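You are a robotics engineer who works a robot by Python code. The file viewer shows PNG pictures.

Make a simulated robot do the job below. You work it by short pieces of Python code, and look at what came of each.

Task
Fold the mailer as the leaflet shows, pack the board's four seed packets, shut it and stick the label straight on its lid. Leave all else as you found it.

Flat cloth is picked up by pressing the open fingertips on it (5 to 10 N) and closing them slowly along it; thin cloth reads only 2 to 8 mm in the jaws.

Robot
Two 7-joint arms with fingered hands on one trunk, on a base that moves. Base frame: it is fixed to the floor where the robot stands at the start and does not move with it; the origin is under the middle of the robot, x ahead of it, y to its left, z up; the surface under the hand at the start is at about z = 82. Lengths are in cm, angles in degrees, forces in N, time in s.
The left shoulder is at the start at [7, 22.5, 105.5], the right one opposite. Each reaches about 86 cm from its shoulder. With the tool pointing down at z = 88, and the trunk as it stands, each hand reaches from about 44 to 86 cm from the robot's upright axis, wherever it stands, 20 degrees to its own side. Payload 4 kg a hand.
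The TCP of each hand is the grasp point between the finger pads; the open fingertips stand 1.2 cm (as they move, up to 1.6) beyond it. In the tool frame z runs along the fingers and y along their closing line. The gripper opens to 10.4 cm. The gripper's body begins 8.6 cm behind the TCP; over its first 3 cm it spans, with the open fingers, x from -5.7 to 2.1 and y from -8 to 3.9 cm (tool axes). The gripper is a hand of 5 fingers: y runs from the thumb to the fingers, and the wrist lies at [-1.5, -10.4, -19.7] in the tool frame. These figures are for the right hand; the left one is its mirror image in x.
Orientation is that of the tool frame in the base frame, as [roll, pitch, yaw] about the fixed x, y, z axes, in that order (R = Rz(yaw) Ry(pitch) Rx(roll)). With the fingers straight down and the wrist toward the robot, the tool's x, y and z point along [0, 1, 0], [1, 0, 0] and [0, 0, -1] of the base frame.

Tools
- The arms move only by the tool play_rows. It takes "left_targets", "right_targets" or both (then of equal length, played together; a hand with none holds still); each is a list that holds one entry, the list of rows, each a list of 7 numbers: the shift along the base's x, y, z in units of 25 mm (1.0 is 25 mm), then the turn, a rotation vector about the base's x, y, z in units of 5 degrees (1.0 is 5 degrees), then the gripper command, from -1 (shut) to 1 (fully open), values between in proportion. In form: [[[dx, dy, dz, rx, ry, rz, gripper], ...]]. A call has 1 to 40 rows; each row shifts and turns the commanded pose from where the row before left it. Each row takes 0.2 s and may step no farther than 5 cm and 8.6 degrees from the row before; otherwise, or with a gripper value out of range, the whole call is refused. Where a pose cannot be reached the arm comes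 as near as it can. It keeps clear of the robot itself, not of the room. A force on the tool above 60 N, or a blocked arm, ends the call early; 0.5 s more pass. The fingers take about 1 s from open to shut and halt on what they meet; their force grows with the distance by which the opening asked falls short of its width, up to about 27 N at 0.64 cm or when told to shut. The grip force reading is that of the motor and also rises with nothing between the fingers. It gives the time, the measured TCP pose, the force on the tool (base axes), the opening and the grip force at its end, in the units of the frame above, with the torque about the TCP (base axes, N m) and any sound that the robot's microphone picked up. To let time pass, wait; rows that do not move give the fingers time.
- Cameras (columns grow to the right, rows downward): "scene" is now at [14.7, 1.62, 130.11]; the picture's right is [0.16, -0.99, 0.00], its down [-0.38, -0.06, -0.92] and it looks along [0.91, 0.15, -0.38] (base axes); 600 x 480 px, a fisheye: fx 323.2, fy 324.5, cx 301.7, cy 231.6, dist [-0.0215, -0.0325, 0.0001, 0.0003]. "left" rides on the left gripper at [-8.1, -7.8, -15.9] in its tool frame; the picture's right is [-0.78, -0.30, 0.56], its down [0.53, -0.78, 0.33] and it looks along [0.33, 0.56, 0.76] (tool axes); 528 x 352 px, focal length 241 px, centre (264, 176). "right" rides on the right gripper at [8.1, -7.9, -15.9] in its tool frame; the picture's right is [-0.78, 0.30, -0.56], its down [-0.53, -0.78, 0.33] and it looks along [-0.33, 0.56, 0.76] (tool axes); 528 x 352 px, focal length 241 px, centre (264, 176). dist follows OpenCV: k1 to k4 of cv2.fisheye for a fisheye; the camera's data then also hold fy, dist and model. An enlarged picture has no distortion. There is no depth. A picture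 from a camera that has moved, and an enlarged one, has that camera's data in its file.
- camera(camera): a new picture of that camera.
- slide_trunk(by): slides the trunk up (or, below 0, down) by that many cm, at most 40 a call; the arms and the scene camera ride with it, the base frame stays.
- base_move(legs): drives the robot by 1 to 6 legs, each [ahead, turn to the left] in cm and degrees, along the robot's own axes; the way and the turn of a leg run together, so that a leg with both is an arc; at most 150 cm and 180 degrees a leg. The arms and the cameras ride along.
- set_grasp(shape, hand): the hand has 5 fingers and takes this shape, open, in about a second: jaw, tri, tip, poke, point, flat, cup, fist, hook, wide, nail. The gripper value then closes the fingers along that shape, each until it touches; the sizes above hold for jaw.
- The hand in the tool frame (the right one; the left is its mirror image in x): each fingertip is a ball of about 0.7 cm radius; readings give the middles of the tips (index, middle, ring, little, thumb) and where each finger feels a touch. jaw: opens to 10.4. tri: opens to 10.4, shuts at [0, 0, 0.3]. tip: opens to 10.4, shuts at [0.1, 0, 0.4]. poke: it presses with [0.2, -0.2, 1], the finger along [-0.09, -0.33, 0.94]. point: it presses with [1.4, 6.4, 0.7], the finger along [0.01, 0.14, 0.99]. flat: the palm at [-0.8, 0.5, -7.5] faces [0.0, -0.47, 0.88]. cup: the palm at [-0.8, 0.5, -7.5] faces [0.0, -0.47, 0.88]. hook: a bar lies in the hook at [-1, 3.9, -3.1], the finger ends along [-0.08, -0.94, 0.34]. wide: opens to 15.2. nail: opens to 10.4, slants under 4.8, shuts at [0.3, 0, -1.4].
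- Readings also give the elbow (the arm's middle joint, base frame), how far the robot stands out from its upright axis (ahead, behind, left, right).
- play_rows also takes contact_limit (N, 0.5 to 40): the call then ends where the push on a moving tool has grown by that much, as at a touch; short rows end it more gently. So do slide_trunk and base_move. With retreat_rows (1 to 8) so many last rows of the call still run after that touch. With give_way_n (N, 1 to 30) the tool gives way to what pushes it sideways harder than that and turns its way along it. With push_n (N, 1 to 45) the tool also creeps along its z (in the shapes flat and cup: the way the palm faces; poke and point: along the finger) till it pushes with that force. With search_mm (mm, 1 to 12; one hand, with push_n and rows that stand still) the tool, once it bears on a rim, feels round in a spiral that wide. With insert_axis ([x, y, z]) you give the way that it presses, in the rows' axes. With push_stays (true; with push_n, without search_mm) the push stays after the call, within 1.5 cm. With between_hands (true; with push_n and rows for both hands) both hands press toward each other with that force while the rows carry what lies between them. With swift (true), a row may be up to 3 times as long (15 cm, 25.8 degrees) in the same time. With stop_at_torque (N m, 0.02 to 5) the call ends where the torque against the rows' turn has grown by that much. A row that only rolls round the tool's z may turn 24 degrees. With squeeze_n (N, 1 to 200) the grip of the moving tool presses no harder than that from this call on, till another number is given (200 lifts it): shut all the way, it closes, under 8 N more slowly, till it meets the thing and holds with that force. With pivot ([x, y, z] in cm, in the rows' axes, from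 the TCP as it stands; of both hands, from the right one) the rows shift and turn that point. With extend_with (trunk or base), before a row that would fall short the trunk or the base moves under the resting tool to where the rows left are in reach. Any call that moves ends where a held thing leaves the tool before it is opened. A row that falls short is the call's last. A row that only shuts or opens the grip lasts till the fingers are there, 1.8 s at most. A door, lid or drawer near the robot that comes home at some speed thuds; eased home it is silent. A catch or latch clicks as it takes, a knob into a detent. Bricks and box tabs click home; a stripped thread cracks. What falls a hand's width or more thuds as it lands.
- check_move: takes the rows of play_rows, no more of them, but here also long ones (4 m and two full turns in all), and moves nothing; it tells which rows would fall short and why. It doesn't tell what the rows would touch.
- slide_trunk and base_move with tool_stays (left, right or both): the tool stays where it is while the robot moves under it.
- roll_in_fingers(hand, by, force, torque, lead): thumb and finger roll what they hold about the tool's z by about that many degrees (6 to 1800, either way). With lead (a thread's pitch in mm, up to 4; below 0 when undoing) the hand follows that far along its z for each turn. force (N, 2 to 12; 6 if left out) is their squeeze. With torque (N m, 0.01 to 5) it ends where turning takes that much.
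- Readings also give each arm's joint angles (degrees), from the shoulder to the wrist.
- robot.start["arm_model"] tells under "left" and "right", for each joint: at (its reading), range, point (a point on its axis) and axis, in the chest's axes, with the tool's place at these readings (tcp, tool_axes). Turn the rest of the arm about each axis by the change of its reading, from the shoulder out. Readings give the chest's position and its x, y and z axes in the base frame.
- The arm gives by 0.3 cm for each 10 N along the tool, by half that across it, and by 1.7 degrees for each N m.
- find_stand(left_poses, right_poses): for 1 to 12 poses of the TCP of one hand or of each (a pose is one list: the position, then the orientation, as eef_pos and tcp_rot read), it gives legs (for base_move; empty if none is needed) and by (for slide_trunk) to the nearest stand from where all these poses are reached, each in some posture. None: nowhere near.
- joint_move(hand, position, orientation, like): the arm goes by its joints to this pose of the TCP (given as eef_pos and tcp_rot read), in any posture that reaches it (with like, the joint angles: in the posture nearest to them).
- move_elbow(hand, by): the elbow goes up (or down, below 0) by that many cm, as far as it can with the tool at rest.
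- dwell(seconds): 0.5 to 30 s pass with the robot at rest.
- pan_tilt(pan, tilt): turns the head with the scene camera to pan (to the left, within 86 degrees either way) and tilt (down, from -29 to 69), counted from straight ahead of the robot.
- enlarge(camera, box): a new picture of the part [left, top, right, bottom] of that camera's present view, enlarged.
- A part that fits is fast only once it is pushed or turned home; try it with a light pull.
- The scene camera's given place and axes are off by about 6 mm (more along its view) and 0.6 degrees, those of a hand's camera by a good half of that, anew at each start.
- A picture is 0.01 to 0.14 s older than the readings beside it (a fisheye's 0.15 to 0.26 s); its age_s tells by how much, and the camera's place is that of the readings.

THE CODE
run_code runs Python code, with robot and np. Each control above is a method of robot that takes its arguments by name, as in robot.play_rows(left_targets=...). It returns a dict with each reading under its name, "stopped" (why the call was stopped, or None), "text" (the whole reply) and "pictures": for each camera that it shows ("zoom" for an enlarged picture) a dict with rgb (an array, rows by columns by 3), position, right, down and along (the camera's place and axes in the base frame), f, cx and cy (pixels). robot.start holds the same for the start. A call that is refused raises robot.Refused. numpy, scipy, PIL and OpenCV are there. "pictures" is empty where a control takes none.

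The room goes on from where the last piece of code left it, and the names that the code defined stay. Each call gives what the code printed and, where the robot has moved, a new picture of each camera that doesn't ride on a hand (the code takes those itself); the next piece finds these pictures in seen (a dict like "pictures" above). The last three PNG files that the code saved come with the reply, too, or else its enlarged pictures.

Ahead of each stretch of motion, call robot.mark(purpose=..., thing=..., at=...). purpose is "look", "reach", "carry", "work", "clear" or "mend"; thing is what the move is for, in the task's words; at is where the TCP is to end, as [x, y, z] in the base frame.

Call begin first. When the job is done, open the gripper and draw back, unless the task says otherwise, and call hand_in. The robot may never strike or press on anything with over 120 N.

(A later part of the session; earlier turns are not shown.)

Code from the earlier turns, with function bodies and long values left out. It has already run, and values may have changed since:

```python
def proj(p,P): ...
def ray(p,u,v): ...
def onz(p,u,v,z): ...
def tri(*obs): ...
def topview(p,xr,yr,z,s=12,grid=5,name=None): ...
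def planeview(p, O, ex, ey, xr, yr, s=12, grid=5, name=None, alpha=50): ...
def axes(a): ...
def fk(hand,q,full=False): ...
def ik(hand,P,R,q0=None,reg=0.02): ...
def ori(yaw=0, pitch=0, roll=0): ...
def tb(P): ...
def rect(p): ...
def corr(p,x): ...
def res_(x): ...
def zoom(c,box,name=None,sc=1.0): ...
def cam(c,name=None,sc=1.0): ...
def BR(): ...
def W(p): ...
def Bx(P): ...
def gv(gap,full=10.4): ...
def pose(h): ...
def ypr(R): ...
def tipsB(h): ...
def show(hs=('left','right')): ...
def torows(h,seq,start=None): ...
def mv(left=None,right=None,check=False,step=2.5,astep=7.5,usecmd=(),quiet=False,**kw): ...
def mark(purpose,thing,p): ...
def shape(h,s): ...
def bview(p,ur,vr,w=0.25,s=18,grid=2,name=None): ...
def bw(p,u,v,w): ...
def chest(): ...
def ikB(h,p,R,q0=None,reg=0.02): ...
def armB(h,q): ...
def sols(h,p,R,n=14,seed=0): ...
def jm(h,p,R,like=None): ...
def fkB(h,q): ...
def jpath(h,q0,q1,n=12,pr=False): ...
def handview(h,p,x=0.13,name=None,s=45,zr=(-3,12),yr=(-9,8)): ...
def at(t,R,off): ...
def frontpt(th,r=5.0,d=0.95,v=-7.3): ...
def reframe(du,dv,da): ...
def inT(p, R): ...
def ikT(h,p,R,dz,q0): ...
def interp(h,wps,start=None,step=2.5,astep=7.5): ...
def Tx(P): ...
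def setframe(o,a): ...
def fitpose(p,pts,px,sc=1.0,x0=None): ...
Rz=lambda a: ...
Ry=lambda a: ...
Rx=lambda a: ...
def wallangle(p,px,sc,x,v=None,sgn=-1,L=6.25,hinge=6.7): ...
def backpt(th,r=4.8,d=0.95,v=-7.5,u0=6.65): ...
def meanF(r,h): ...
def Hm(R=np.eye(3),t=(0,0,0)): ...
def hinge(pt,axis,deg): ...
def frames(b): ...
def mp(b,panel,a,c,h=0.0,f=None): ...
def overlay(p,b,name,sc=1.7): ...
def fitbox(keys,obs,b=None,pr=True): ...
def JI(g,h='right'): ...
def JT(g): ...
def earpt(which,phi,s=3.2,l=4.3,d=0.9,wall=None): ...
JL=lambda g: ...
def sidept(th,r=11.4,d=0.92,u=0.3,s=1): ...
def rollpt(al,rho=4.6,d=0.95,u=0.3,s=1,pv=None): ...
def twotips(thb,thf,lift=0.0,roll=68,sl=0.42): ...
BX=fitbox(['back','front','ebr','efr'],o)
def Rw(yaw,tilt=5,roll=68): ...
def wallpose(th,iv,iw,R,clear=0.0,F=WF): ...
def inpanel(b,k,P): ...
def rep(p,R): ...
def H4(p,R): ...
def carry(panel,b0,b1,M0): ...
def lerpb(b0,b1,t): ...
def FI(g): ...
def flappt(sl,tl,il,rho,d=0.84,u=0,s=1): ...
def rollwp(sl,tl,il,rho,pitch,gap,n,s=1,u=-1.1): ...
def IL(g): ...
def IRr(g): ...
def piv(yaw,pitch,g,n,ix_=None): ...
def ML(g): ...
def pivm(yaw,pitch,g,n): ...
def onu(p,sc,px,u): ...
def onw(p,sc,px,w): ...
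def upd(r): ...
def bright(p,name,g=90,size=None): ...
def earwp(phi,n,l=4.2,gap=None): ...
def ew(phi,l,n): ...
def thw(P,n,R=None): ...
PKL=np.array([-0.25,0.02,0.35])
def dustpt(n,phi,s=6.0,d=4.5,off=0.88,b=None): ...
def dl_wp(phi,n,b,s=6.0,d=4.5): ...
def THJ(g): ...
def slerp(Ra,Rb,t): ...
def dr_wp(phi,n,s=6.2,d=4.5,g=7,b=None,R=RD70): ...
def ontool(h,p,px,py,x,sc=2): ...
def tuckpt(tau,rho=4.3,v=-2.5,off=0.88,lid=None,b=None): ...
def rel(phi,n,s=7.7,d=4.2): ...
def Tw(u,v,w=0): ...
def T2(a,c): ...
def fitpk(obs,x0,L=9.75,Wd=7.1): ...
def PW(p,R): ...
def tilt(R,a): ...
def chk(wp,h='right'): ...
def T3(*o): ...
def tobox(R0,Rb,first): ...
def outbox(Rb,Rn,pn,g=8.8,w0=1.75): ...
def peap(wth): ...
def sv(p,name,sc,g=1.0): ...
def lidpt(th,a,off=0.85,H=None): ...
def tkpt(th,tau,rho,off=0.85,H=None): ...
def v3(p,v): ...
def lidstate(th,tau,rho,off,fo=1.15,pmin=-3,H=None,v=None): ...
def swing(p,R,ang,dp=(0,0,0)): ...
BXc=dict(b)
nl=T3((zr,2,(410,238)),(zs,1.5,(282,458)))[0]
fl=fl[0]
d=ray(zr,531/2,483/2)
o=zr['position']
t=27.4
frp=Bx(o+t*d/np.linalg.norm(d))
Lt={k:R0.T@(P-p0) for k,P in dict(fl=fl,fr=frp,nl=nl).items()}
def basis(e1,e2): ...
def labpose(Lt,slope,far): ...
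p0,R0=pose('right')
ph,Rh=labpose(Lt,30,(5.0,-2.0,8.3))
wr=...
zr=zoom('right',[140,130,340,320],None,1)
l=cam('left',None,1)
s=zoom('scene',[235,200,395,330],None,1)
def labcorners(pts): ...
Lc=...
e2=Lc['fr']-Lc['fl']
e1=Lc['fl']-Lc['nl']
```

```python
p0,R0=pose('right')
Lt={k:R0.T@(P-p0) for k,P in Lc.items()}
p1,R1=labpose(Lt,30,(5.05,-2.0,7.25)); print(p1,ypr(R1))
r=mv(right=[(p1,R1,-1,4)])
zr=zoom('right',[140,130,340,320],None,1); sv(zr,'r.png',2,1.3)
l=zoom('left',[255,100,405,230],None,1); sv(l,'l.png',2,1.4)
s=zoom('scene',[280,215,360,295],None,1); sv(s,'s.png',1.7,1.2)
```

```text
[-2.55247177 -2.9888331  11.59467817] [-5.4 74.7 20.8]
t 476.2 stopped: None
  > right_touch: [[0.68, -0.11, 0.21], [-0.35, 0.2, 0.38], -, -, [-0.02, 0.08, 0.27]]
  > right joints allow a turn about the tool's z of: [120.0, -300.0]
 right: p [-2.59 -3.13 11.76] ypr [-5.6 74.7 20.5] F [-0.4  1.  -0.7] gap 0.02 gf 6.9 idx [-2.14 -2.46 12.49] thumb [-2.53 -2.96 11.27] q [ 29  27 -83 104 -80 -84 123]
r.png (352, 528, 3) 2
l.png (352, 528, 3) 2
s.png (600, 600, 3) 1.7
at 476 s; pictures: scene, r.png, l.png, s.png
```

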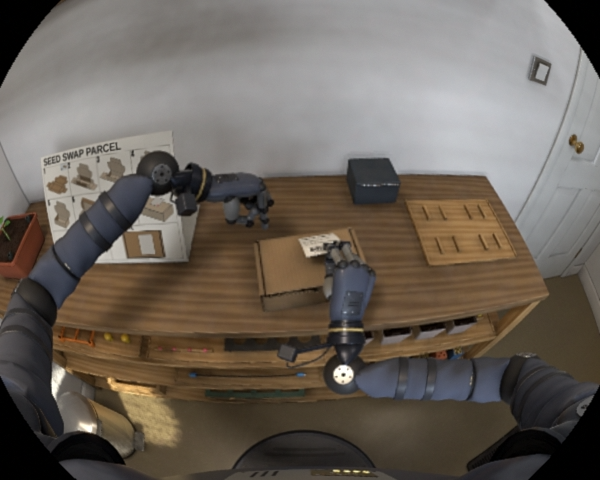

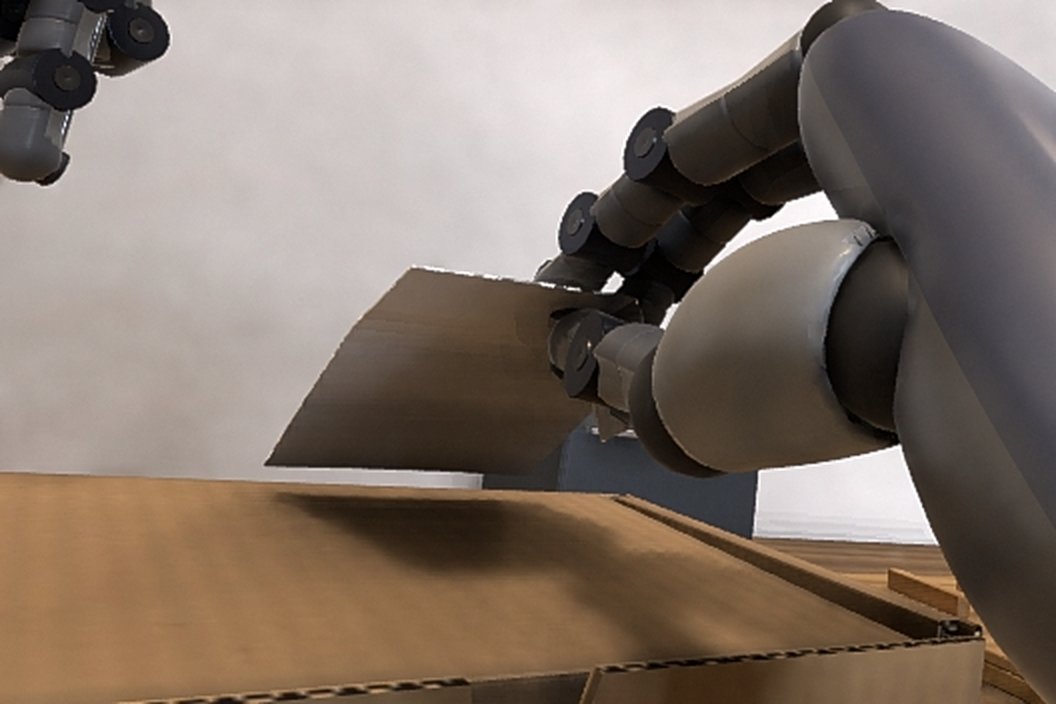

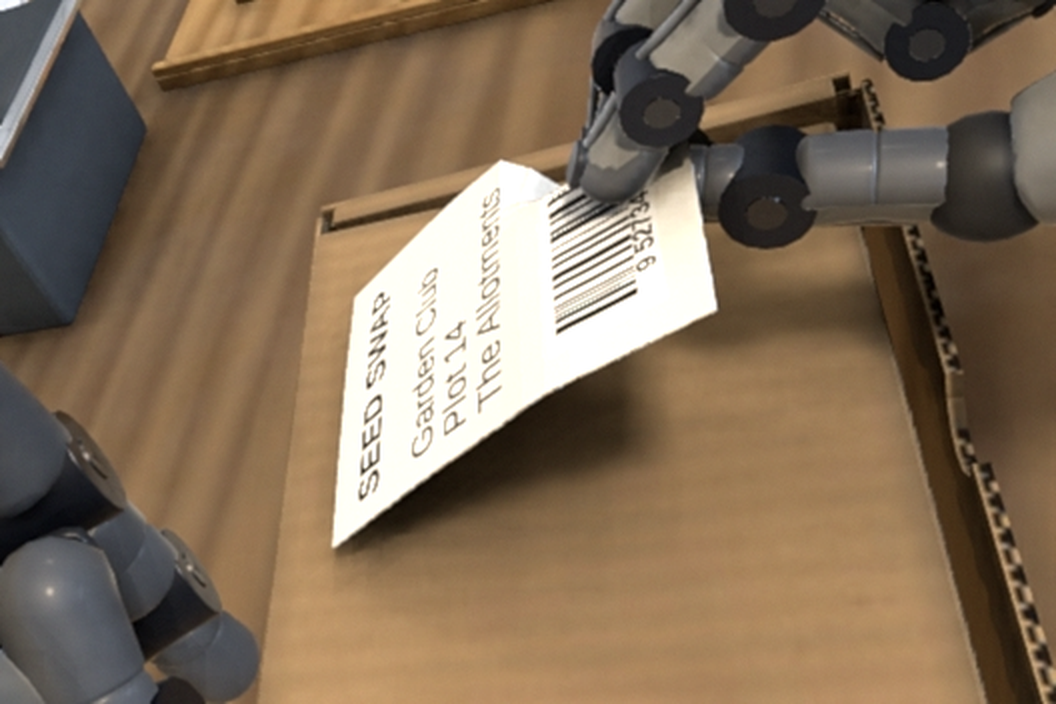

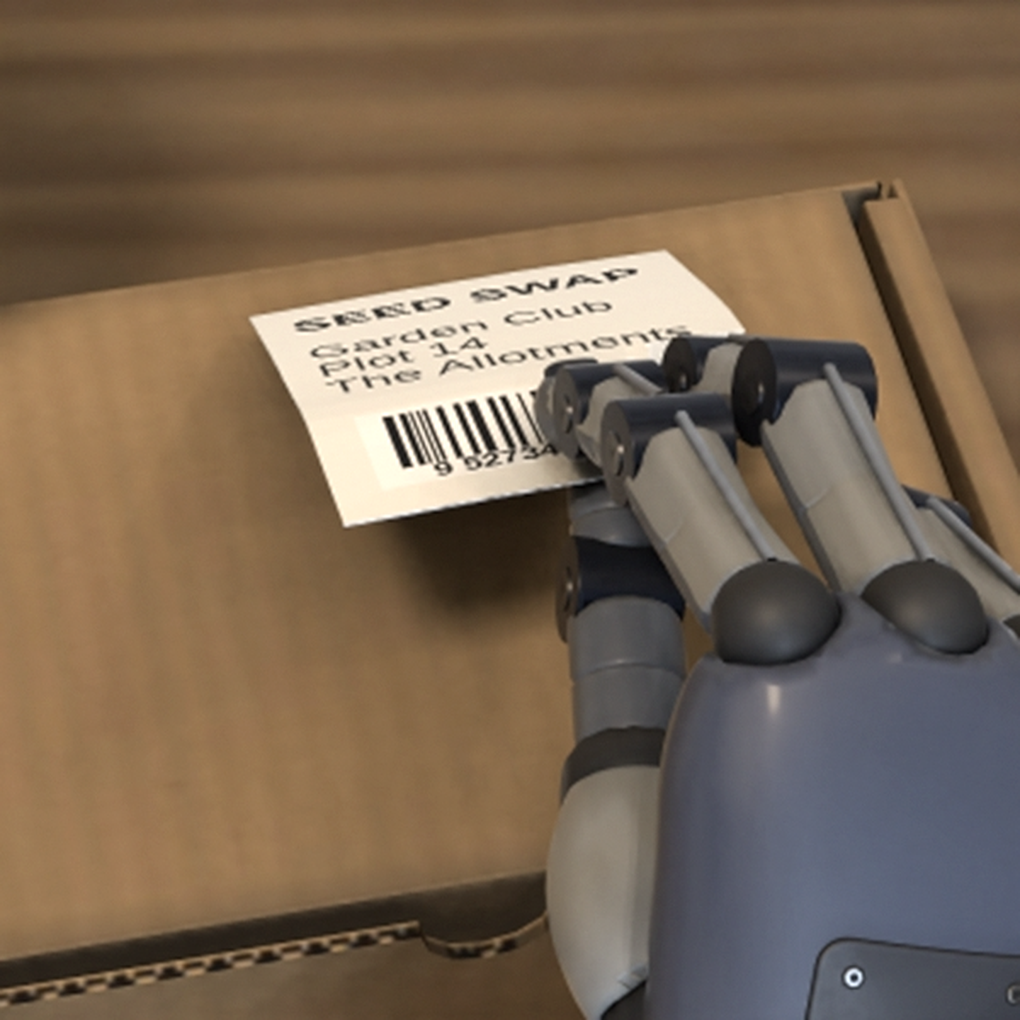

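```python
Lc=labcorners(dict(fl=[(zr,2,(264,465)),(l,2,(333,548)),(s,1.7,(249,318))],fr=[(zr,2,(528,473)),(l,2,(354,297)),(s,1.7,(665,250))],nl=[(zr,2,(413,267)),(l,2,(718,309)),(s,1.7,(343,526))]))
e2=Lc['fr']-Lc['fl']; e1=Lc['fl']-Lc['nl']; print(np.round(e1,2),np.round(e2,2),np.linalg.norm(e1),np.linalg.norm(e2))
print('back edge scene',[np.round(Bx(onz(s,a/1.7,c/1.7,82+6.55)),2) for a,c in [(0,306),(420,245),(840,186)]])
print('front edge scene',[np.round(Bx(onz(s,a/1.7,c/1.7,82+6.2)),2) for a,c in [(0,962),(540,872)]])
print('back edge left',[np.round(Bx(onz(l,a/2,c/2,82+6.55)),2) for a,c in [(256,700),(290,440),(316,240)]])
```

```text
fl (array([5.12, 1.65, 7.21]), array([0.11, 0.2 , 0.1 ])) [array([5.2 , 1.58, 7.2 ]), array([5.09, 1.72, 7.14]), array([5.  , 1.69, 7.43])]
fr (array([ 5.15, -5.88,  7.35]), array([0.09, 0.14, 0.06])) [array([ 5.21, -5.95,  7.33]), array([ 5.18, -5.85,  7.27]), array([ 5.05, -5.81,  7.53])]
nl (array([-3.33,  1.69, 12.17]), array([0.16, 0.21, 0.09])) [array([-3.26,  1.66, 12.2 ]), array([-3.35,  1.76, 12.07]), array([-3.4 ,  1.66, 12.29])]
[ 8.45 -0.04 -4.96] [ 0.03 -7.53  0.14] 9.798249843722092 7.531361098765614
back edge scene [array([6.67, 5.97, 6.55]), array([ 6.72, -1.71,  6.55]), array([ 6.72, -9.59,  6.55])]
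front edge scene [array([-6.42,  7.72,  6.2 ]), array([-6.36, -0.96,  6.2 ])]
back edge left [array([6.93, 4.53, 6.55]), array([ 6.88, -2.46,  6.55]), array([ 6.84, -9.58,  6.55])]
at 476 s; pictures: none, as the robot has not moved
```

```python
p0,R0=pose('right'); pl,Rl0=pose('left'); print(pl,ypr(Rl0),PKL)
RLp=ori(-70,17,-8)
pin=np.array([4.1,-2.05,6.5+0.7])
wr=[(p0+[0,0.08,-0.75],R0,-1,2),(p0+[-0.35,0.08,-1.5],R0,-1,2),(p0+[-0.68,0.08,-2.35],R0,-1,2)]
wl=[(at((4.6,2,11.5),RLp,PKL),RLp,-1,3),(at(pin+[0,0,1.4],RLp,PKL),RLp,-1,3)]
mv(left=wl,right=wr,check=True)
mark('carry','label',wr[-1][0])
r=mv(left=wl,right=wr)
zr=zoom('right',[140,130,340,320],None,1); sv(zr,'r.png',2,1.3)
l=zoom('left',[230,110,430,290],None,1); sv(l,'l.png',2,1.4)
s=zoom('scene',[280,215,360,295],None,1); sv(s,'s.png',1.7,1.2)
```

```text
[ 4.15606797  8.32260966 14.05      ] [-71.3  15.2 -12.1] [-0.25  0.02  0.35]
6 rows: every row is in reach
left fingertips at the last pose, as now bent (base frame): [[61.3, 17.4, 90.6], [62.8, 19.6, 95.1], [64.4, 20.4, 95.6], [65.6, 20.8, 96.0], [61.3, 19.1, 94.7]]
right fingertips at the last pose, as now bent (base frame): [[54.7, 18.7, 91.9], [54.3, 17.1, 91.3], [47.1, 17.3, 91.6], [46.4, 16.3, 91.1], [54.2, 18.2, 90.8]]
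t 477.9 stopped: None
  > right_touch: [[0.6, -0.05, 0.19], [-0.43, 0.3, 0.43], -, -, [-0.05, 0.11, 0.29]]
  > left joints allow a turn about the tool's z of: [140.0, -190.0]
  > right joints allow a turn about the tool's z of: [120.0, -290.0]
 left: p [ 4.15 -1.78  8.81] ypr [-70.3  16.5  -8.1] F [0.9 0.3 0.9] gap 0.0 gf 0.0 idx [ 3.93 -2.03  8.57] thumb [ 3.69 -0.37 12.68] q [ 52  27 -61  88  74 -46 -12]
 right: p [-3.23 -3.05  9.19] ypr [-5.5 74.7 20.5] F [-0.6 -0.3 -0.4] gap 0.02 gf 7.0 idx [-2.78 -2.38  9.92] thumb [-3.17 -2.89  8.7 ] q [ 28  26 -85 100 -81 -86 126]
r.png (352, 528, 3) 2
l.png (352, 528, 3) 2
s.png (600, 600, 3) 1.7
at 478 s; pictures: scene, r.png, l.png, s.png
```

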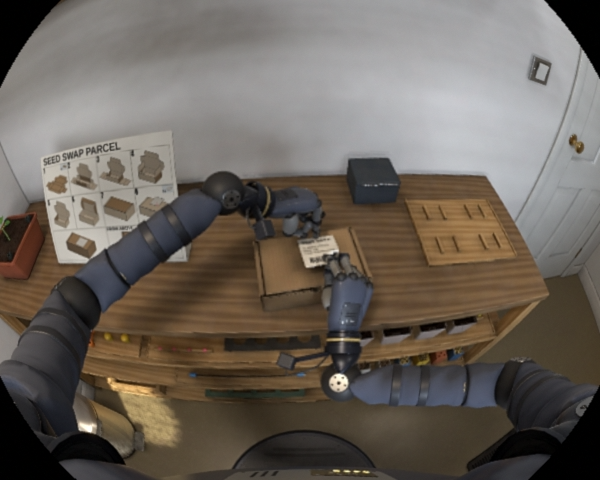

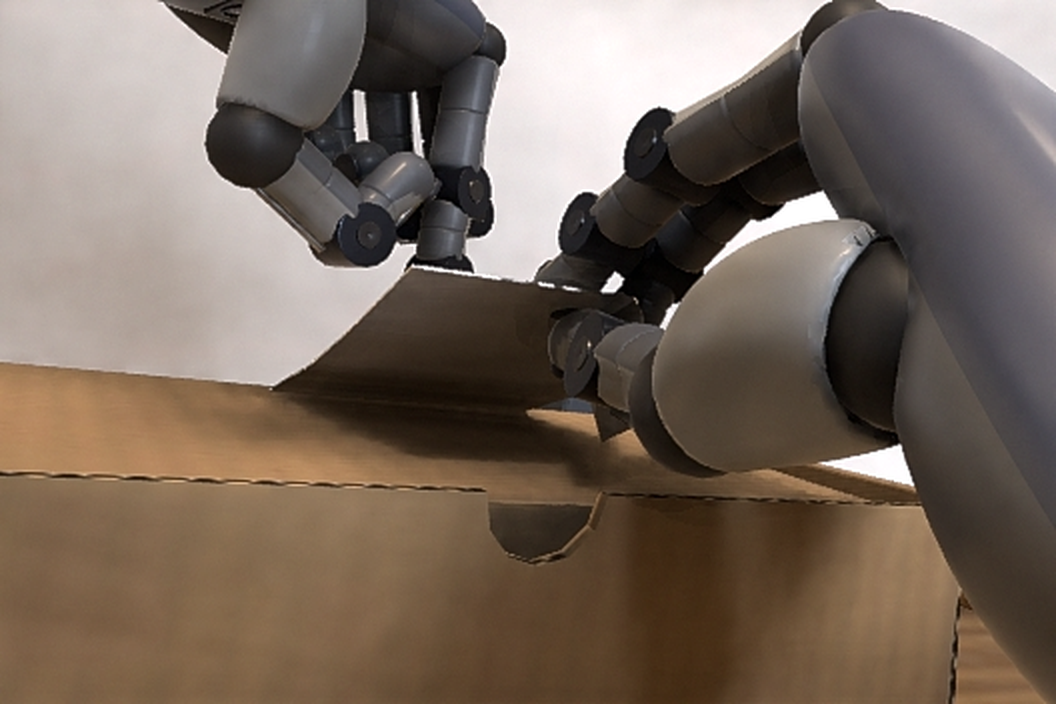

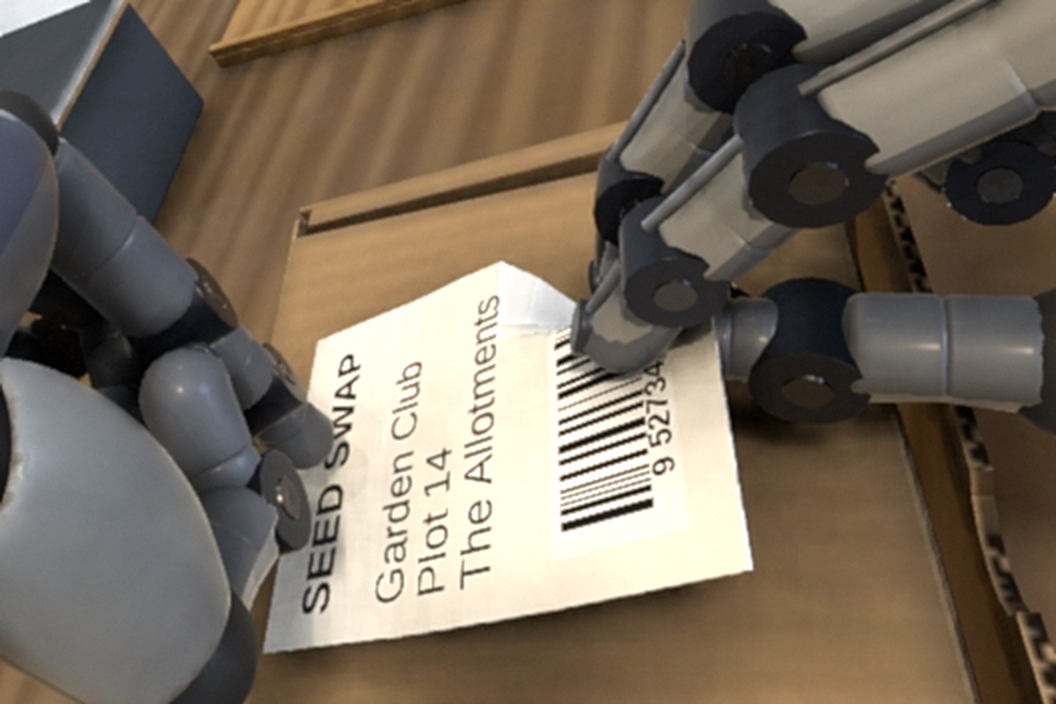

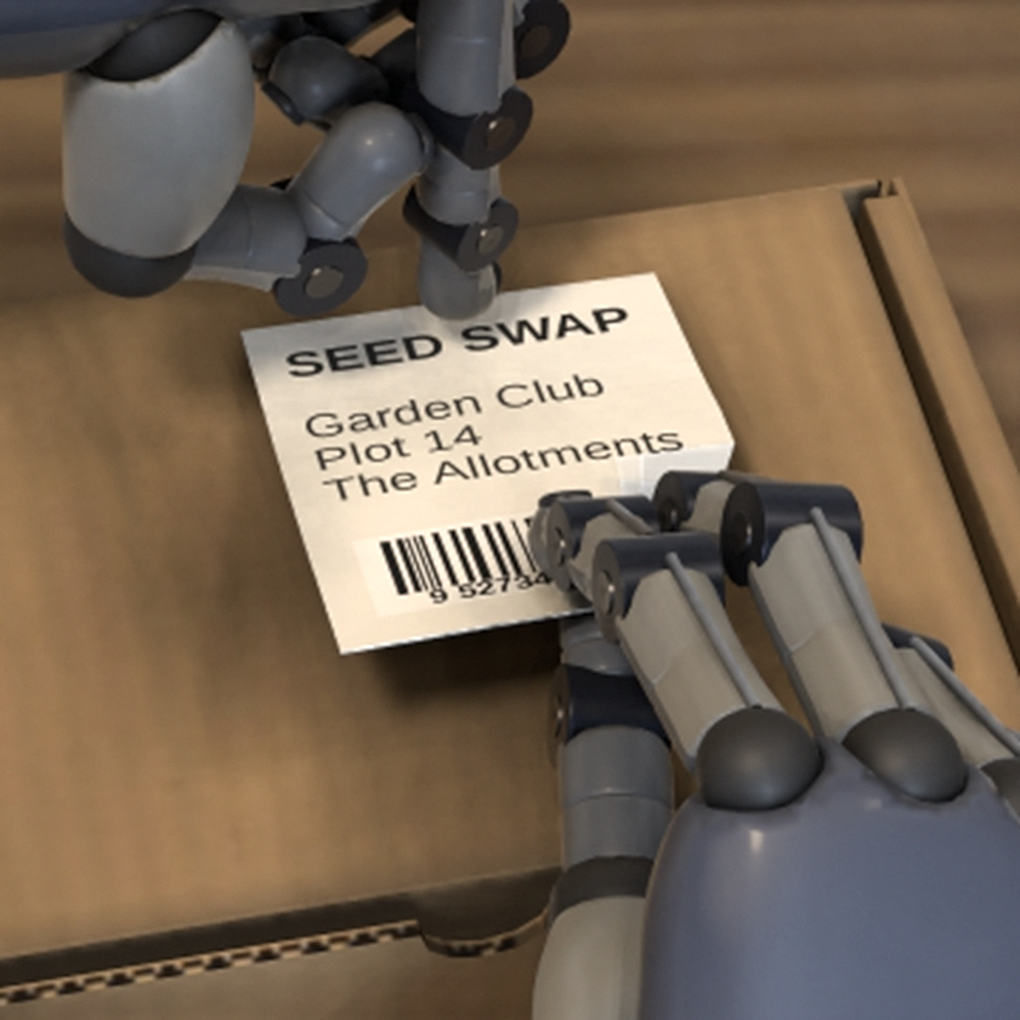

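```python
A=[Bx(onz(s,a/1.7,c/1.7,82+6.55)) for a,c in [(242,331),(654,273)]]; print(np.round(A,2),np.degrees(np.arctan2(A[1][0]-A[0][0],A[0][1]-A[1][1])))
A=[Bx(onz(l,a/2,c/2,82+6.55)) for a,c in [(264,652),(317,341)]]; print(np.round(A,2),np.degrees(np.arctan2(A[1][0]-A[0][0],A[0][1]-A[1][1])))
print('nl',T3((zr,2,(413,266)),(l,2,(752,570)),(s,1.7,(340,654))))
pl,Rl0=pose('left')
mark('work','label',pl+[0.2,0,-1.45])
r=mv(left=[(pl+[0.2,0,-0.9],Rl0,-1,2),(pl+[0.2,0,-2.0],Rl0,-1,5)],contact_limit=5)
zr=zoom('right',[140,130,340,320],None,1); sv(zr,'r.png',2,1.3)
l=zoom('left',[230,110,430,290],None,1); sv(l,'l.png',2,1.4)
s=zoom('scene',[280,215,360,295],None,1); sv(s,'s.png',1.7,1.2)
```

```text
[[ 5.25  1.78  6.55]
 [ 5.23 -5.74  6.55]] -0.11140084780015166
[[ 5.36  1.43  6.55]
 [ 5.36 -6.11  6.55]] 0.005161806981001203
nl (array([-3.98,  1.75,  9.62]), array([0.23, 0.29, 0.08]))
t 480.0 stopped: stopped in row 7 (left hand): the force on the tool changed by as much as was asked; the commanded pose now lies on the row's line, as far along as the tool got
  > left_touch: [[-0.17, -0.27, 0.79], -, -, -, -]
  > right_touch: [[0.67, -0.02, 0.15], [-0.31, 0.11, 0.27], -, -, [0.14, 0.13, 0.32]]
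  > left joints allow a turn about the tool's z of: [100.0, -130.0]
  > stopped in row 7 (left hand): the force on the tool changed by as much as was asked; the commanded pose now lies on the row's line, as far along as the tool got
 left: p [ 4.44 -2.08  7.47] ypr [-70.2  16.8  -8.1] F [0.4 0.2 0.8] gap 0.0 gf 0.0 idx [ 4.11 -2.2   7.35] thumb [ 3.83 -0.63 11.31] q [ 51  26 -61  86  74 -44 -14]
r.png (352, 528, 3) 2
l.png (352, 528, 3) 2
s.png (600, 600, 3) 1.7
at 480 s; pictures: scene, r.png, l.png, s.png
```

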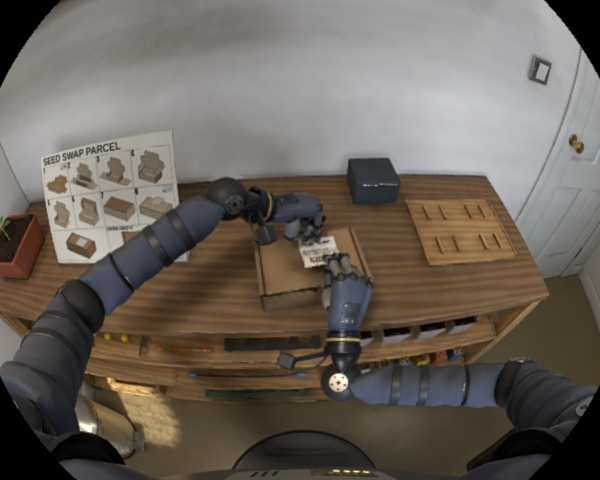

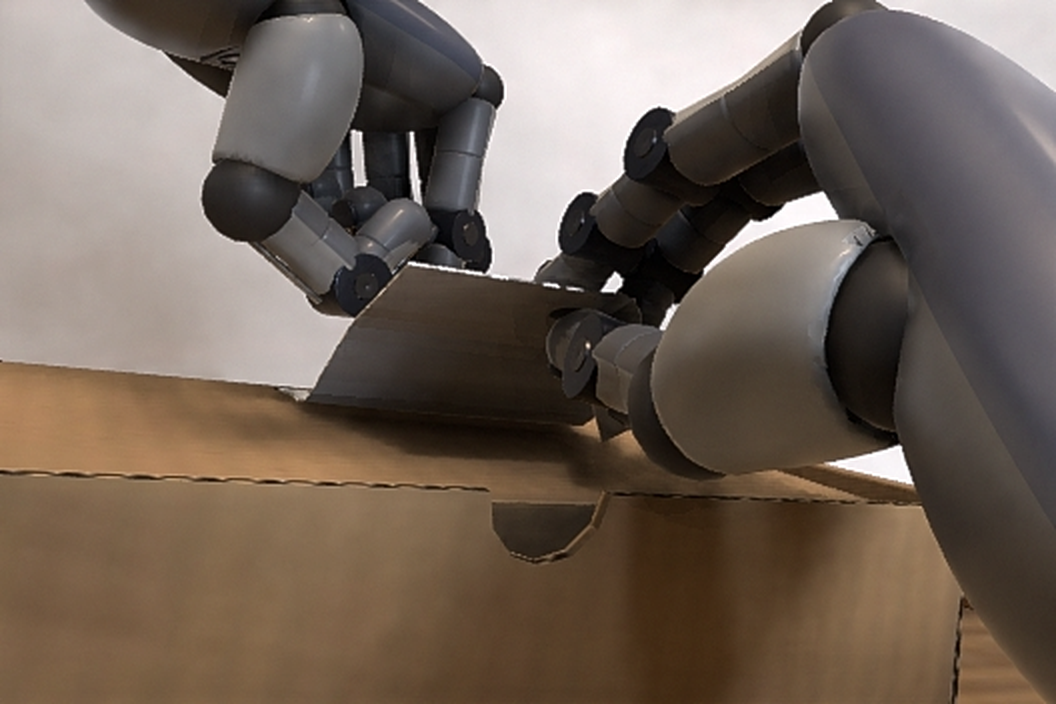

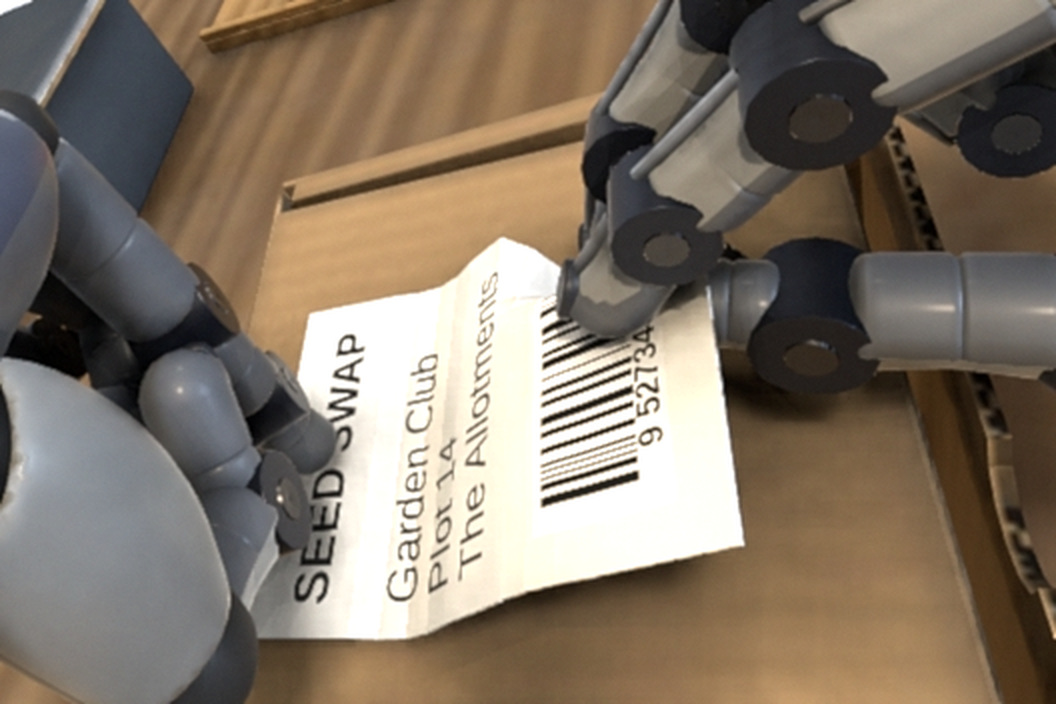

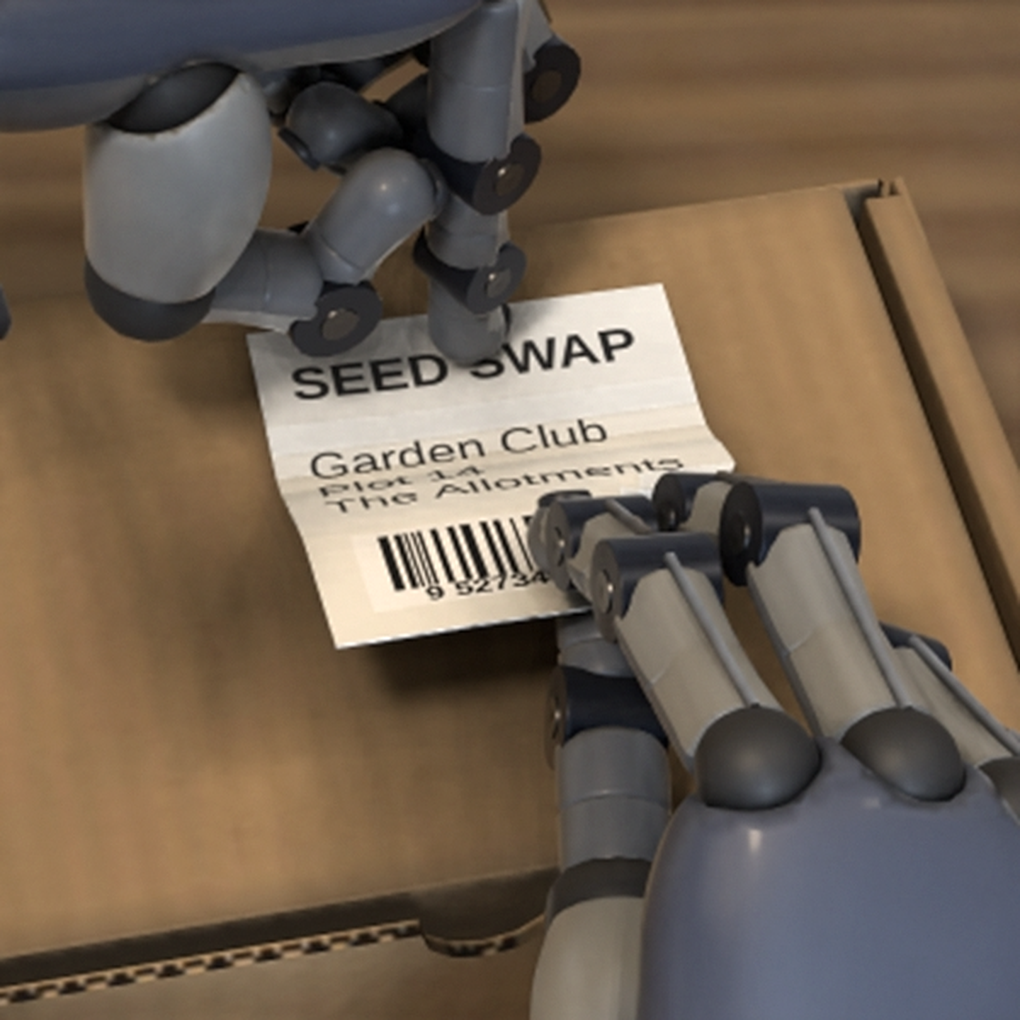

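```python
pl,Rl0=pose('left'); p0,R0=pose('right')
mark('clear','label',p0+[-5,0,0.6])
r=mv(left=[(pl+[0,0,-0.25],Rl0,-1,2)],right=[(p0+[0.1,0,0.75],R0,gv(2.2),3),(p0+[0.1,0,0.75],R0,gv(2.2),1)])
print(np.round(tipsB('right'),2))
zr=zoom('right',[140,130,340,320],None,1); sv(zr,'r.png',2,1.3)
l=zoom('left',[230,110,430,290],None,1); sv(l,'l.png',2,1.2)
s=zoom('scene',[280,215,360,295],None,1); sv(s,'s.png',1.7,1.2)
```

```text
t 481.3 stopped: None
  > left_touch: [[0.14, 0.42, 1.02], -, -, -, -]
  > right_touch: [-, -, -, -, [-0.04, -1.69, 0.53]]
  > left joints allow a turn about the tool's z of: [100.0, -130.0]
  > right joints allow a turn about the tool's z of: [120.0, -290.0]
 left: p [ 4.42 -1.84  7.49] ypr [-70.2  16.9  -8. ] F [-0.7  1.2  3.5] gap 0.0 gf 0.1 idx [ 4.24 -2.19  7.14] thumb [ 3.8  -0.39 11.32] q [ 51  26 -60  86  74 -44 -14]
 right: p [-3.13 -3.06  9.92] ypr [-5.6 74.7 20.4] F [-0.5 -2.2 -0.4] gap 2.65 gf 0.0 idx [-2.26 -2.85 11.68] thumb [-3.44 -2.46  7.76] q [ 28  26 -85 101 -81 -85 125]
[[-2.26 -2.85 11.68]
 [-2.39 -4.48 11.08]
 [-9.31 -5.1   9.78]
 [-9.86 -6.15  9.55]
 [-3.44 -2.46  7.76]]
r.png (352, 528, 3) 2
l.png (352, 528, 3) 2
s.png (600, 600, 3) 1.7
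at 481 s; pictures: scene, r.png, l.png, s.png
```

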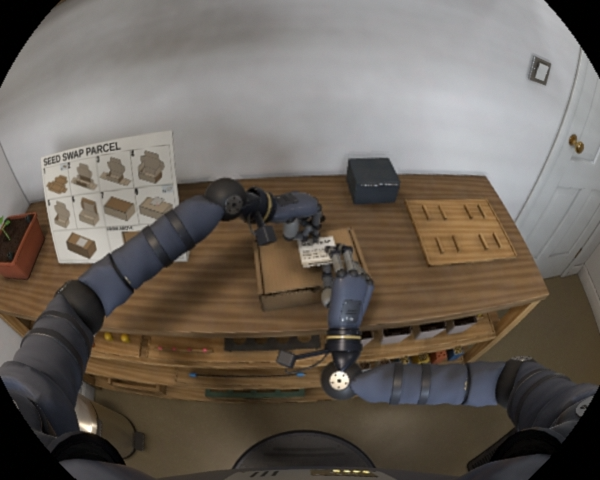

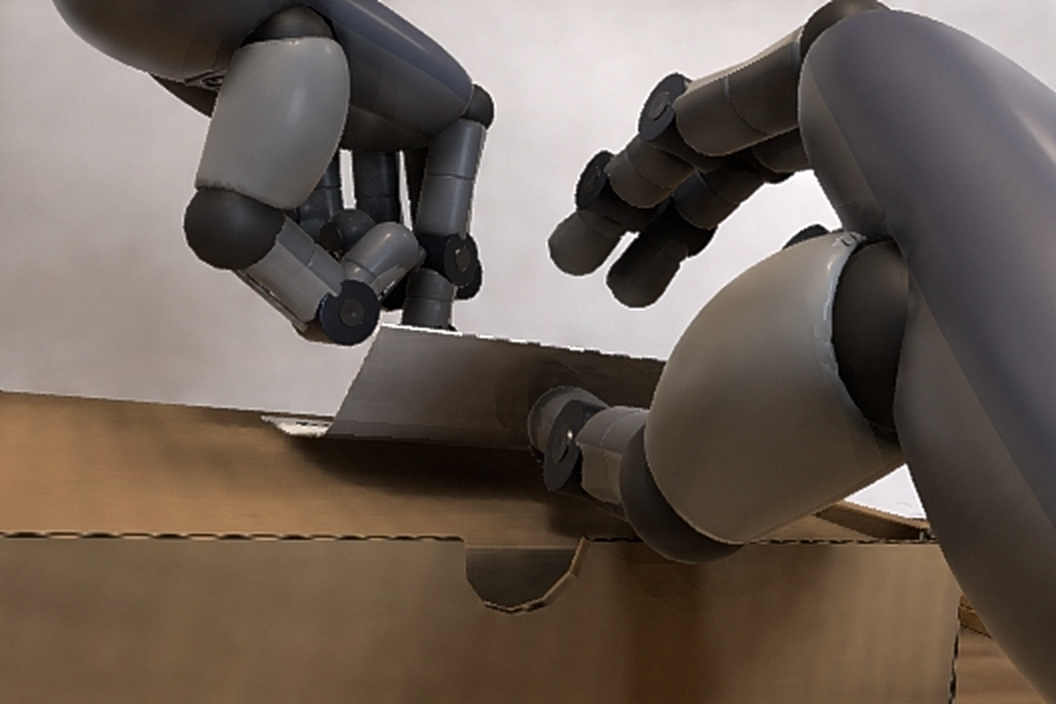

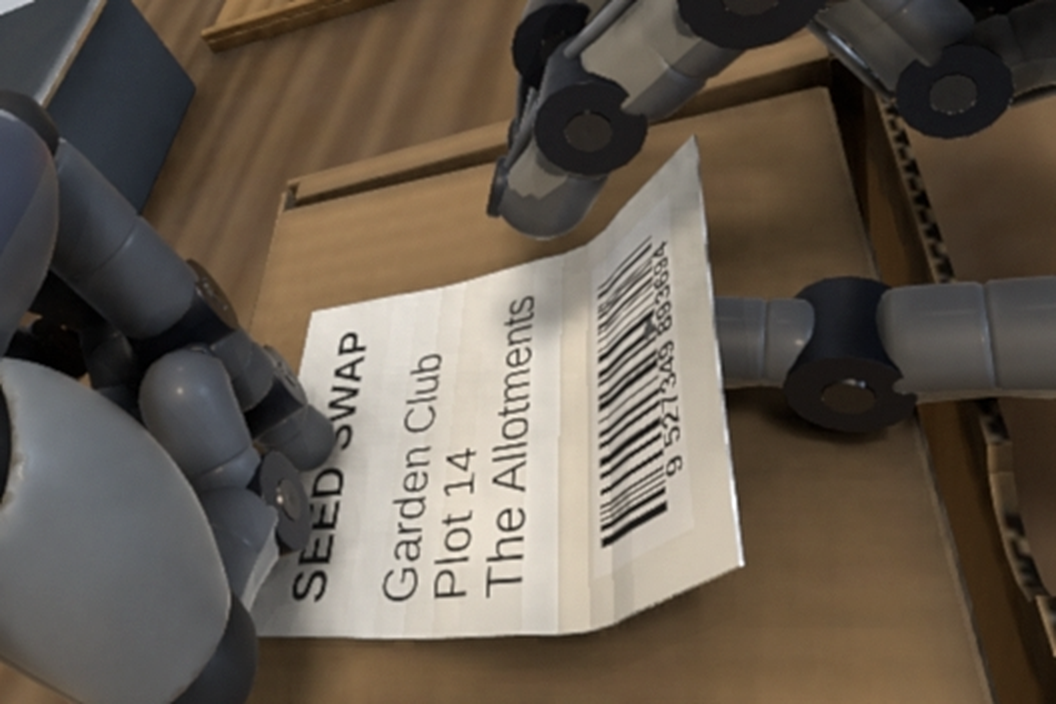

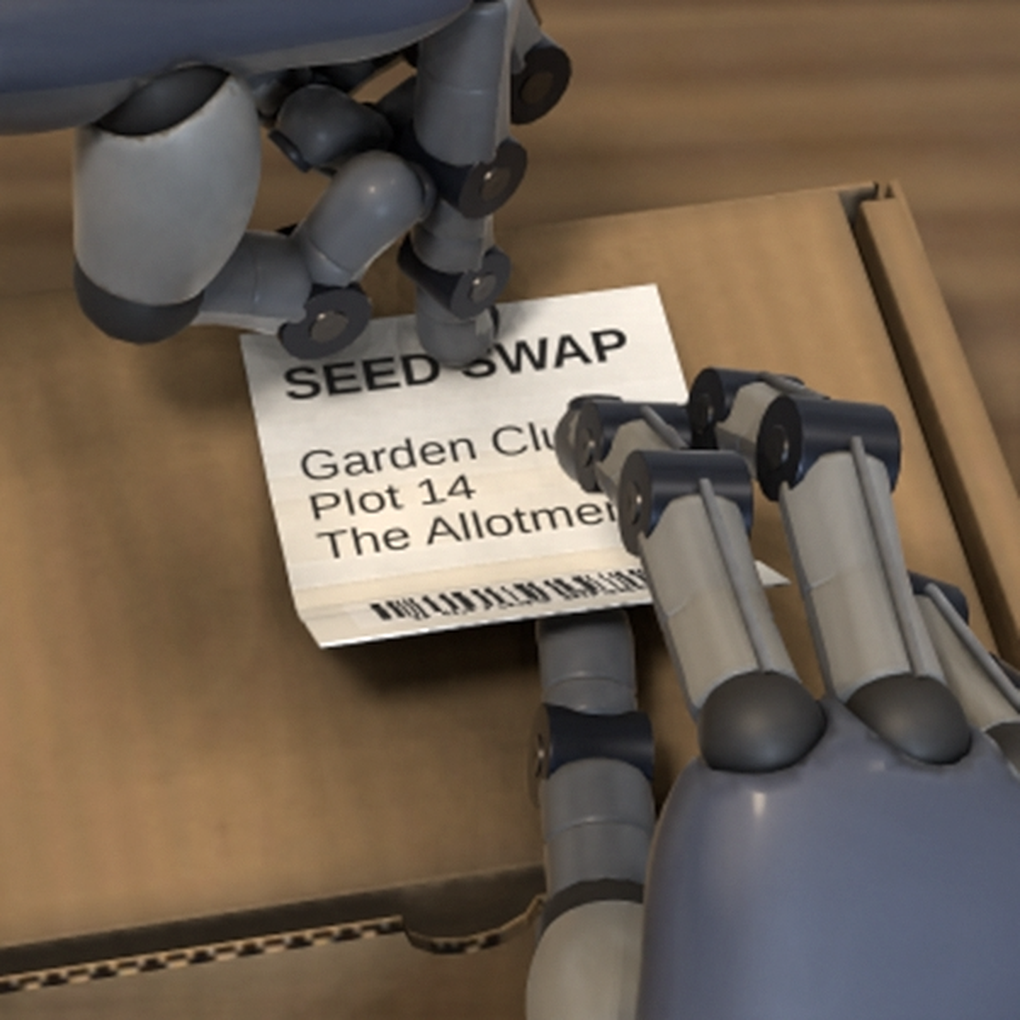

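```python
p0,R0=pose('right')
mark('clear','label',p0+[-4.2,0,0.9])
r=mv(right=[(p0+[-2.2,0,0.1],R0,gv(2.2),4),(p0+[-4.2,0,0.9],R0,gv(2.2),2)])
show(('left',))
zr=zoom('right',[140,130,340,320],None,1); sv(zr,'r.png',2,1.3)
l=zoom('left',[230,110,430,290],None,1); sv(l,'l.png',2,1.2)
s=zoom('scene',[280,215,360,295],None,1); sv(s,'s.png',1.7,1.2)
```

```text
t 483.7 stopped: None
  > left_touch: [[0.37, 0.2, 1.08], -, -, -, -]
  > right joints allow a turn about the tool's z of: [120.0, -240.0]
 right: p [-7.34 -2.86 10.71] ypr [-5.6 74.7 20.4] F [ 0.7  0.2 -0.1] gap 2.34 gf 0.0 idx [-6.4  -2.66 12.55] thumb [-7.58 -2.15  8.88] q [ 24  29 -86 108 -84 -88 122]
t 483.7 stopped: None
  > left_touch: [[0.37, 0.2, 1.08], -, -, -, -]
  > right joints allow a turn about the tool's z of: [120.0, -240.0]
 left: p [ 4.46 -1.88  7.44] ypr [-70.3  16.9  -8. ] F [ 0.5 -1.5  2.7] gap 0.0 gf 0.0 idx [ 4.25 -2.04  7.17] thumb [ 3.84 -0.42 11.27] q [ 51  26 -60  86  74 -44 -14]
r.png (352, 528, 3) 2
l.png (352, 528, 3) 2
s.png (600, 600, 3) 1.7
at 484 s; pictures: scene, r.png, l.png, s.png
```

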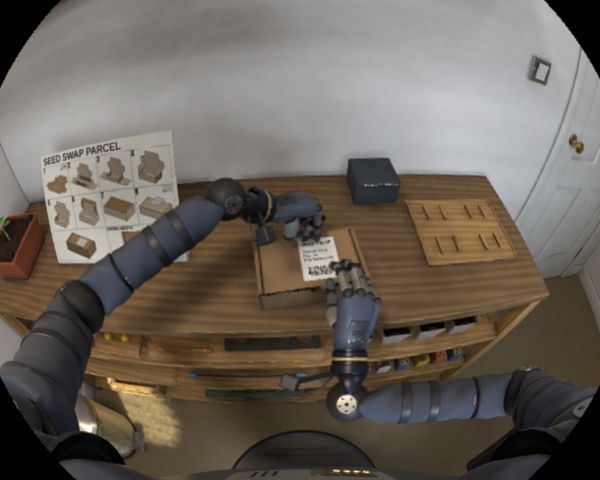

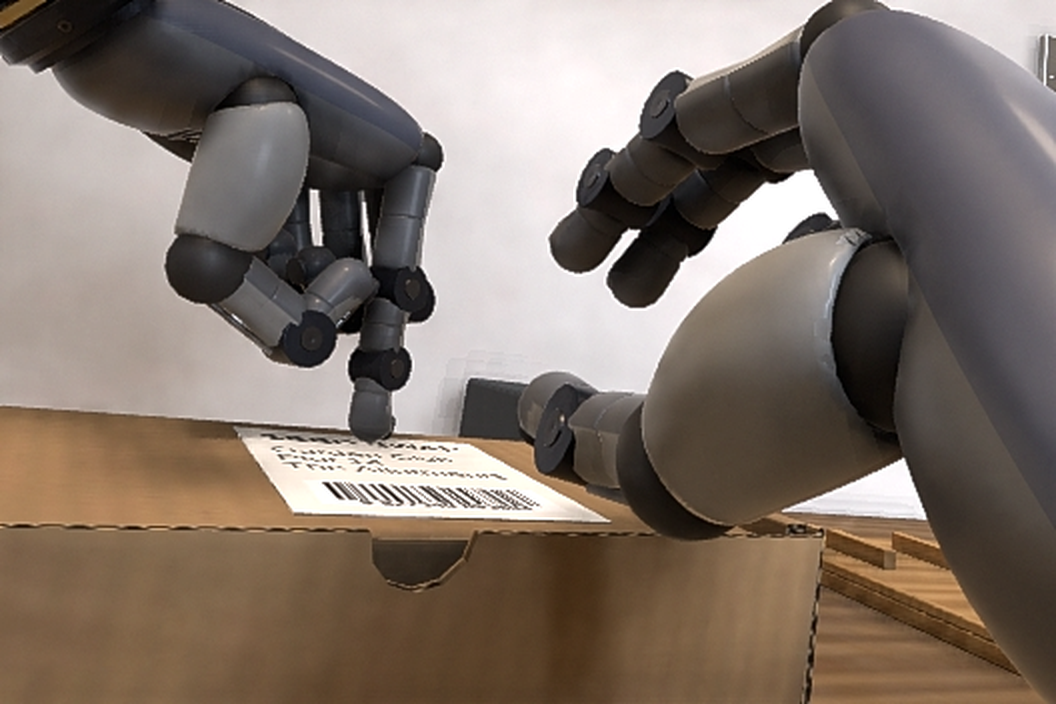

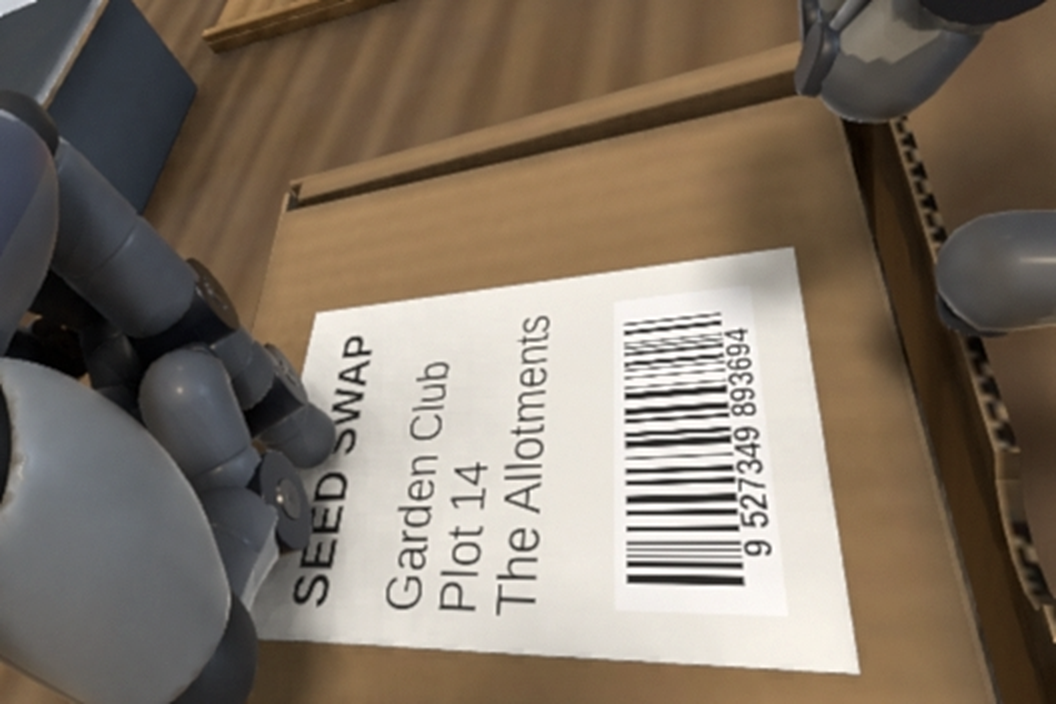

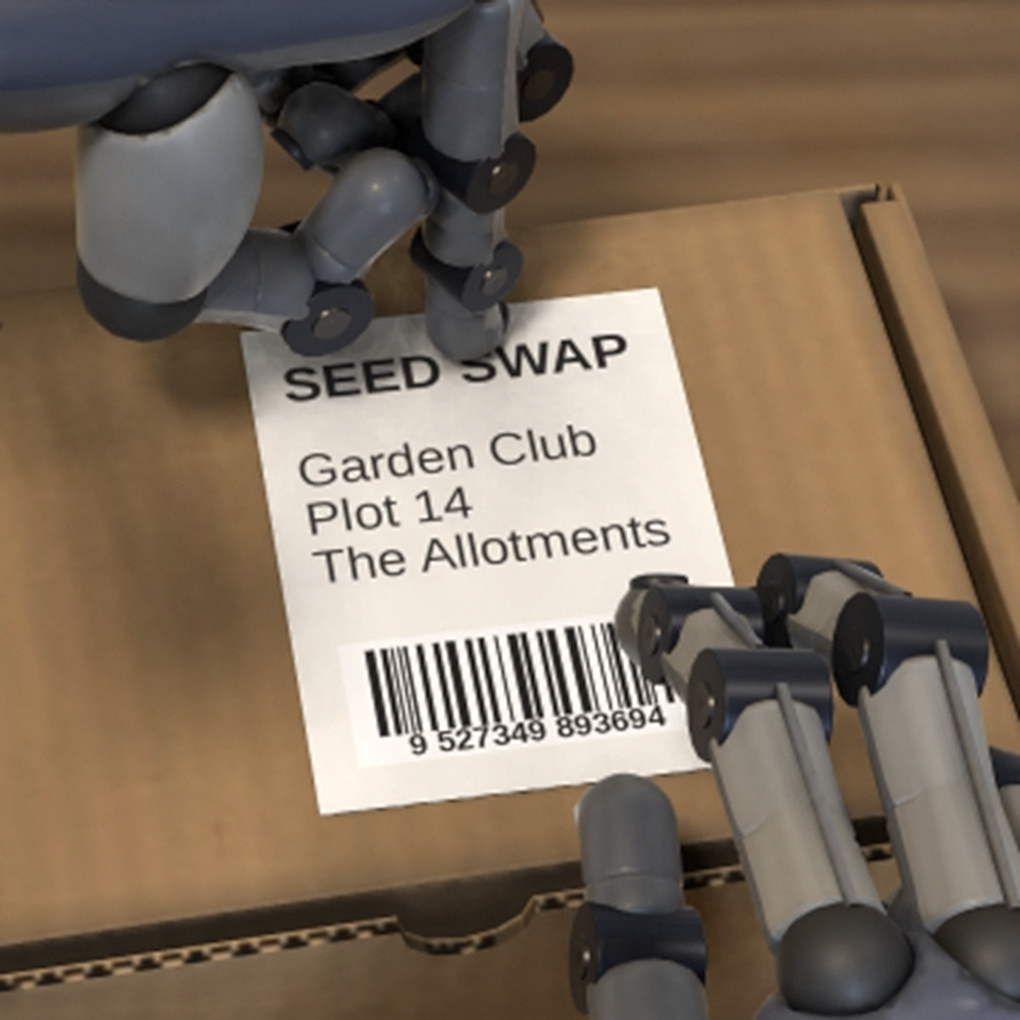

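```python
def onlid(p,sc,px):
    w=6.4
    for _ in range(3):
        P=Bx(onz(p,px[0]/sc,px[1]/sc,82+w)); w=6.39+0.03*P[0]
    return P[:2]
def ang(A,B_): d=B_-A; return np.degrees(np.arctan2(d[0],-d[1]))
S=lambda *px: onlid(s,1.7,px); Lf=lambda *px: onlid(l,2,px)
print('scene label',np.round([S(240,335),S(657,288),S(320,815)],2),'far',ang(S(240,335),S(657,288)),'near',ang(S(320,815),S(700,771)))
print('scene lid back',ang(S(0,297),S(840,190)),np.round([S(0,297),S(840,190)],2),'front',ang(S(0,948),S(580,860)),np.round([S(0,948),S(580,860)],2))
print('left label',np.round([Lf(317,312),Lf(794,247),Lf(859,673),Lf(260,640)],2),'near',ang(Lf(859,673),Lf(794,247)),'lid front',ang(Lf(998,700),Lf(842,125)),np.round([Lf(998,700),Lf(842,125)],2))
print('side',ang(Lf(317,312),Lf(794,247)),'lid side',ang(Lf(300,209),Lf(797,97)),np.round([Lf(300,209),Lf(797,97)],2))
```

```text
scene label [[ 5.15  1.83]
 [ 4.87 -5.72]
 [-4.77  2.26]] far -2.1141433882168665 near -2.705513968461911
scene lid back -0.9271165561323655 [[ 6.77  5.9 ]
 [ 6.52 -9.58]] front -0.5501106903640849 [[-6.23  7.64]
 [-6.32 -1.67]]
left label [[ 5.1  -6.19]
 [-4.88 -5.64]
 [-4.51  1.9 ]
 [ 5.07  1.47]] near -2.8695967440027856 lid front -1.0204766621604513 [[-5.97  2.21]
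 [-6.16 -8.47]]
side -93.1509706111092 lid side -91.44680684907712 [[ 6.2  -9.86]
 [-5.54 -9.56]]
at 484 s; pictures: none, as the robot has not moved
```

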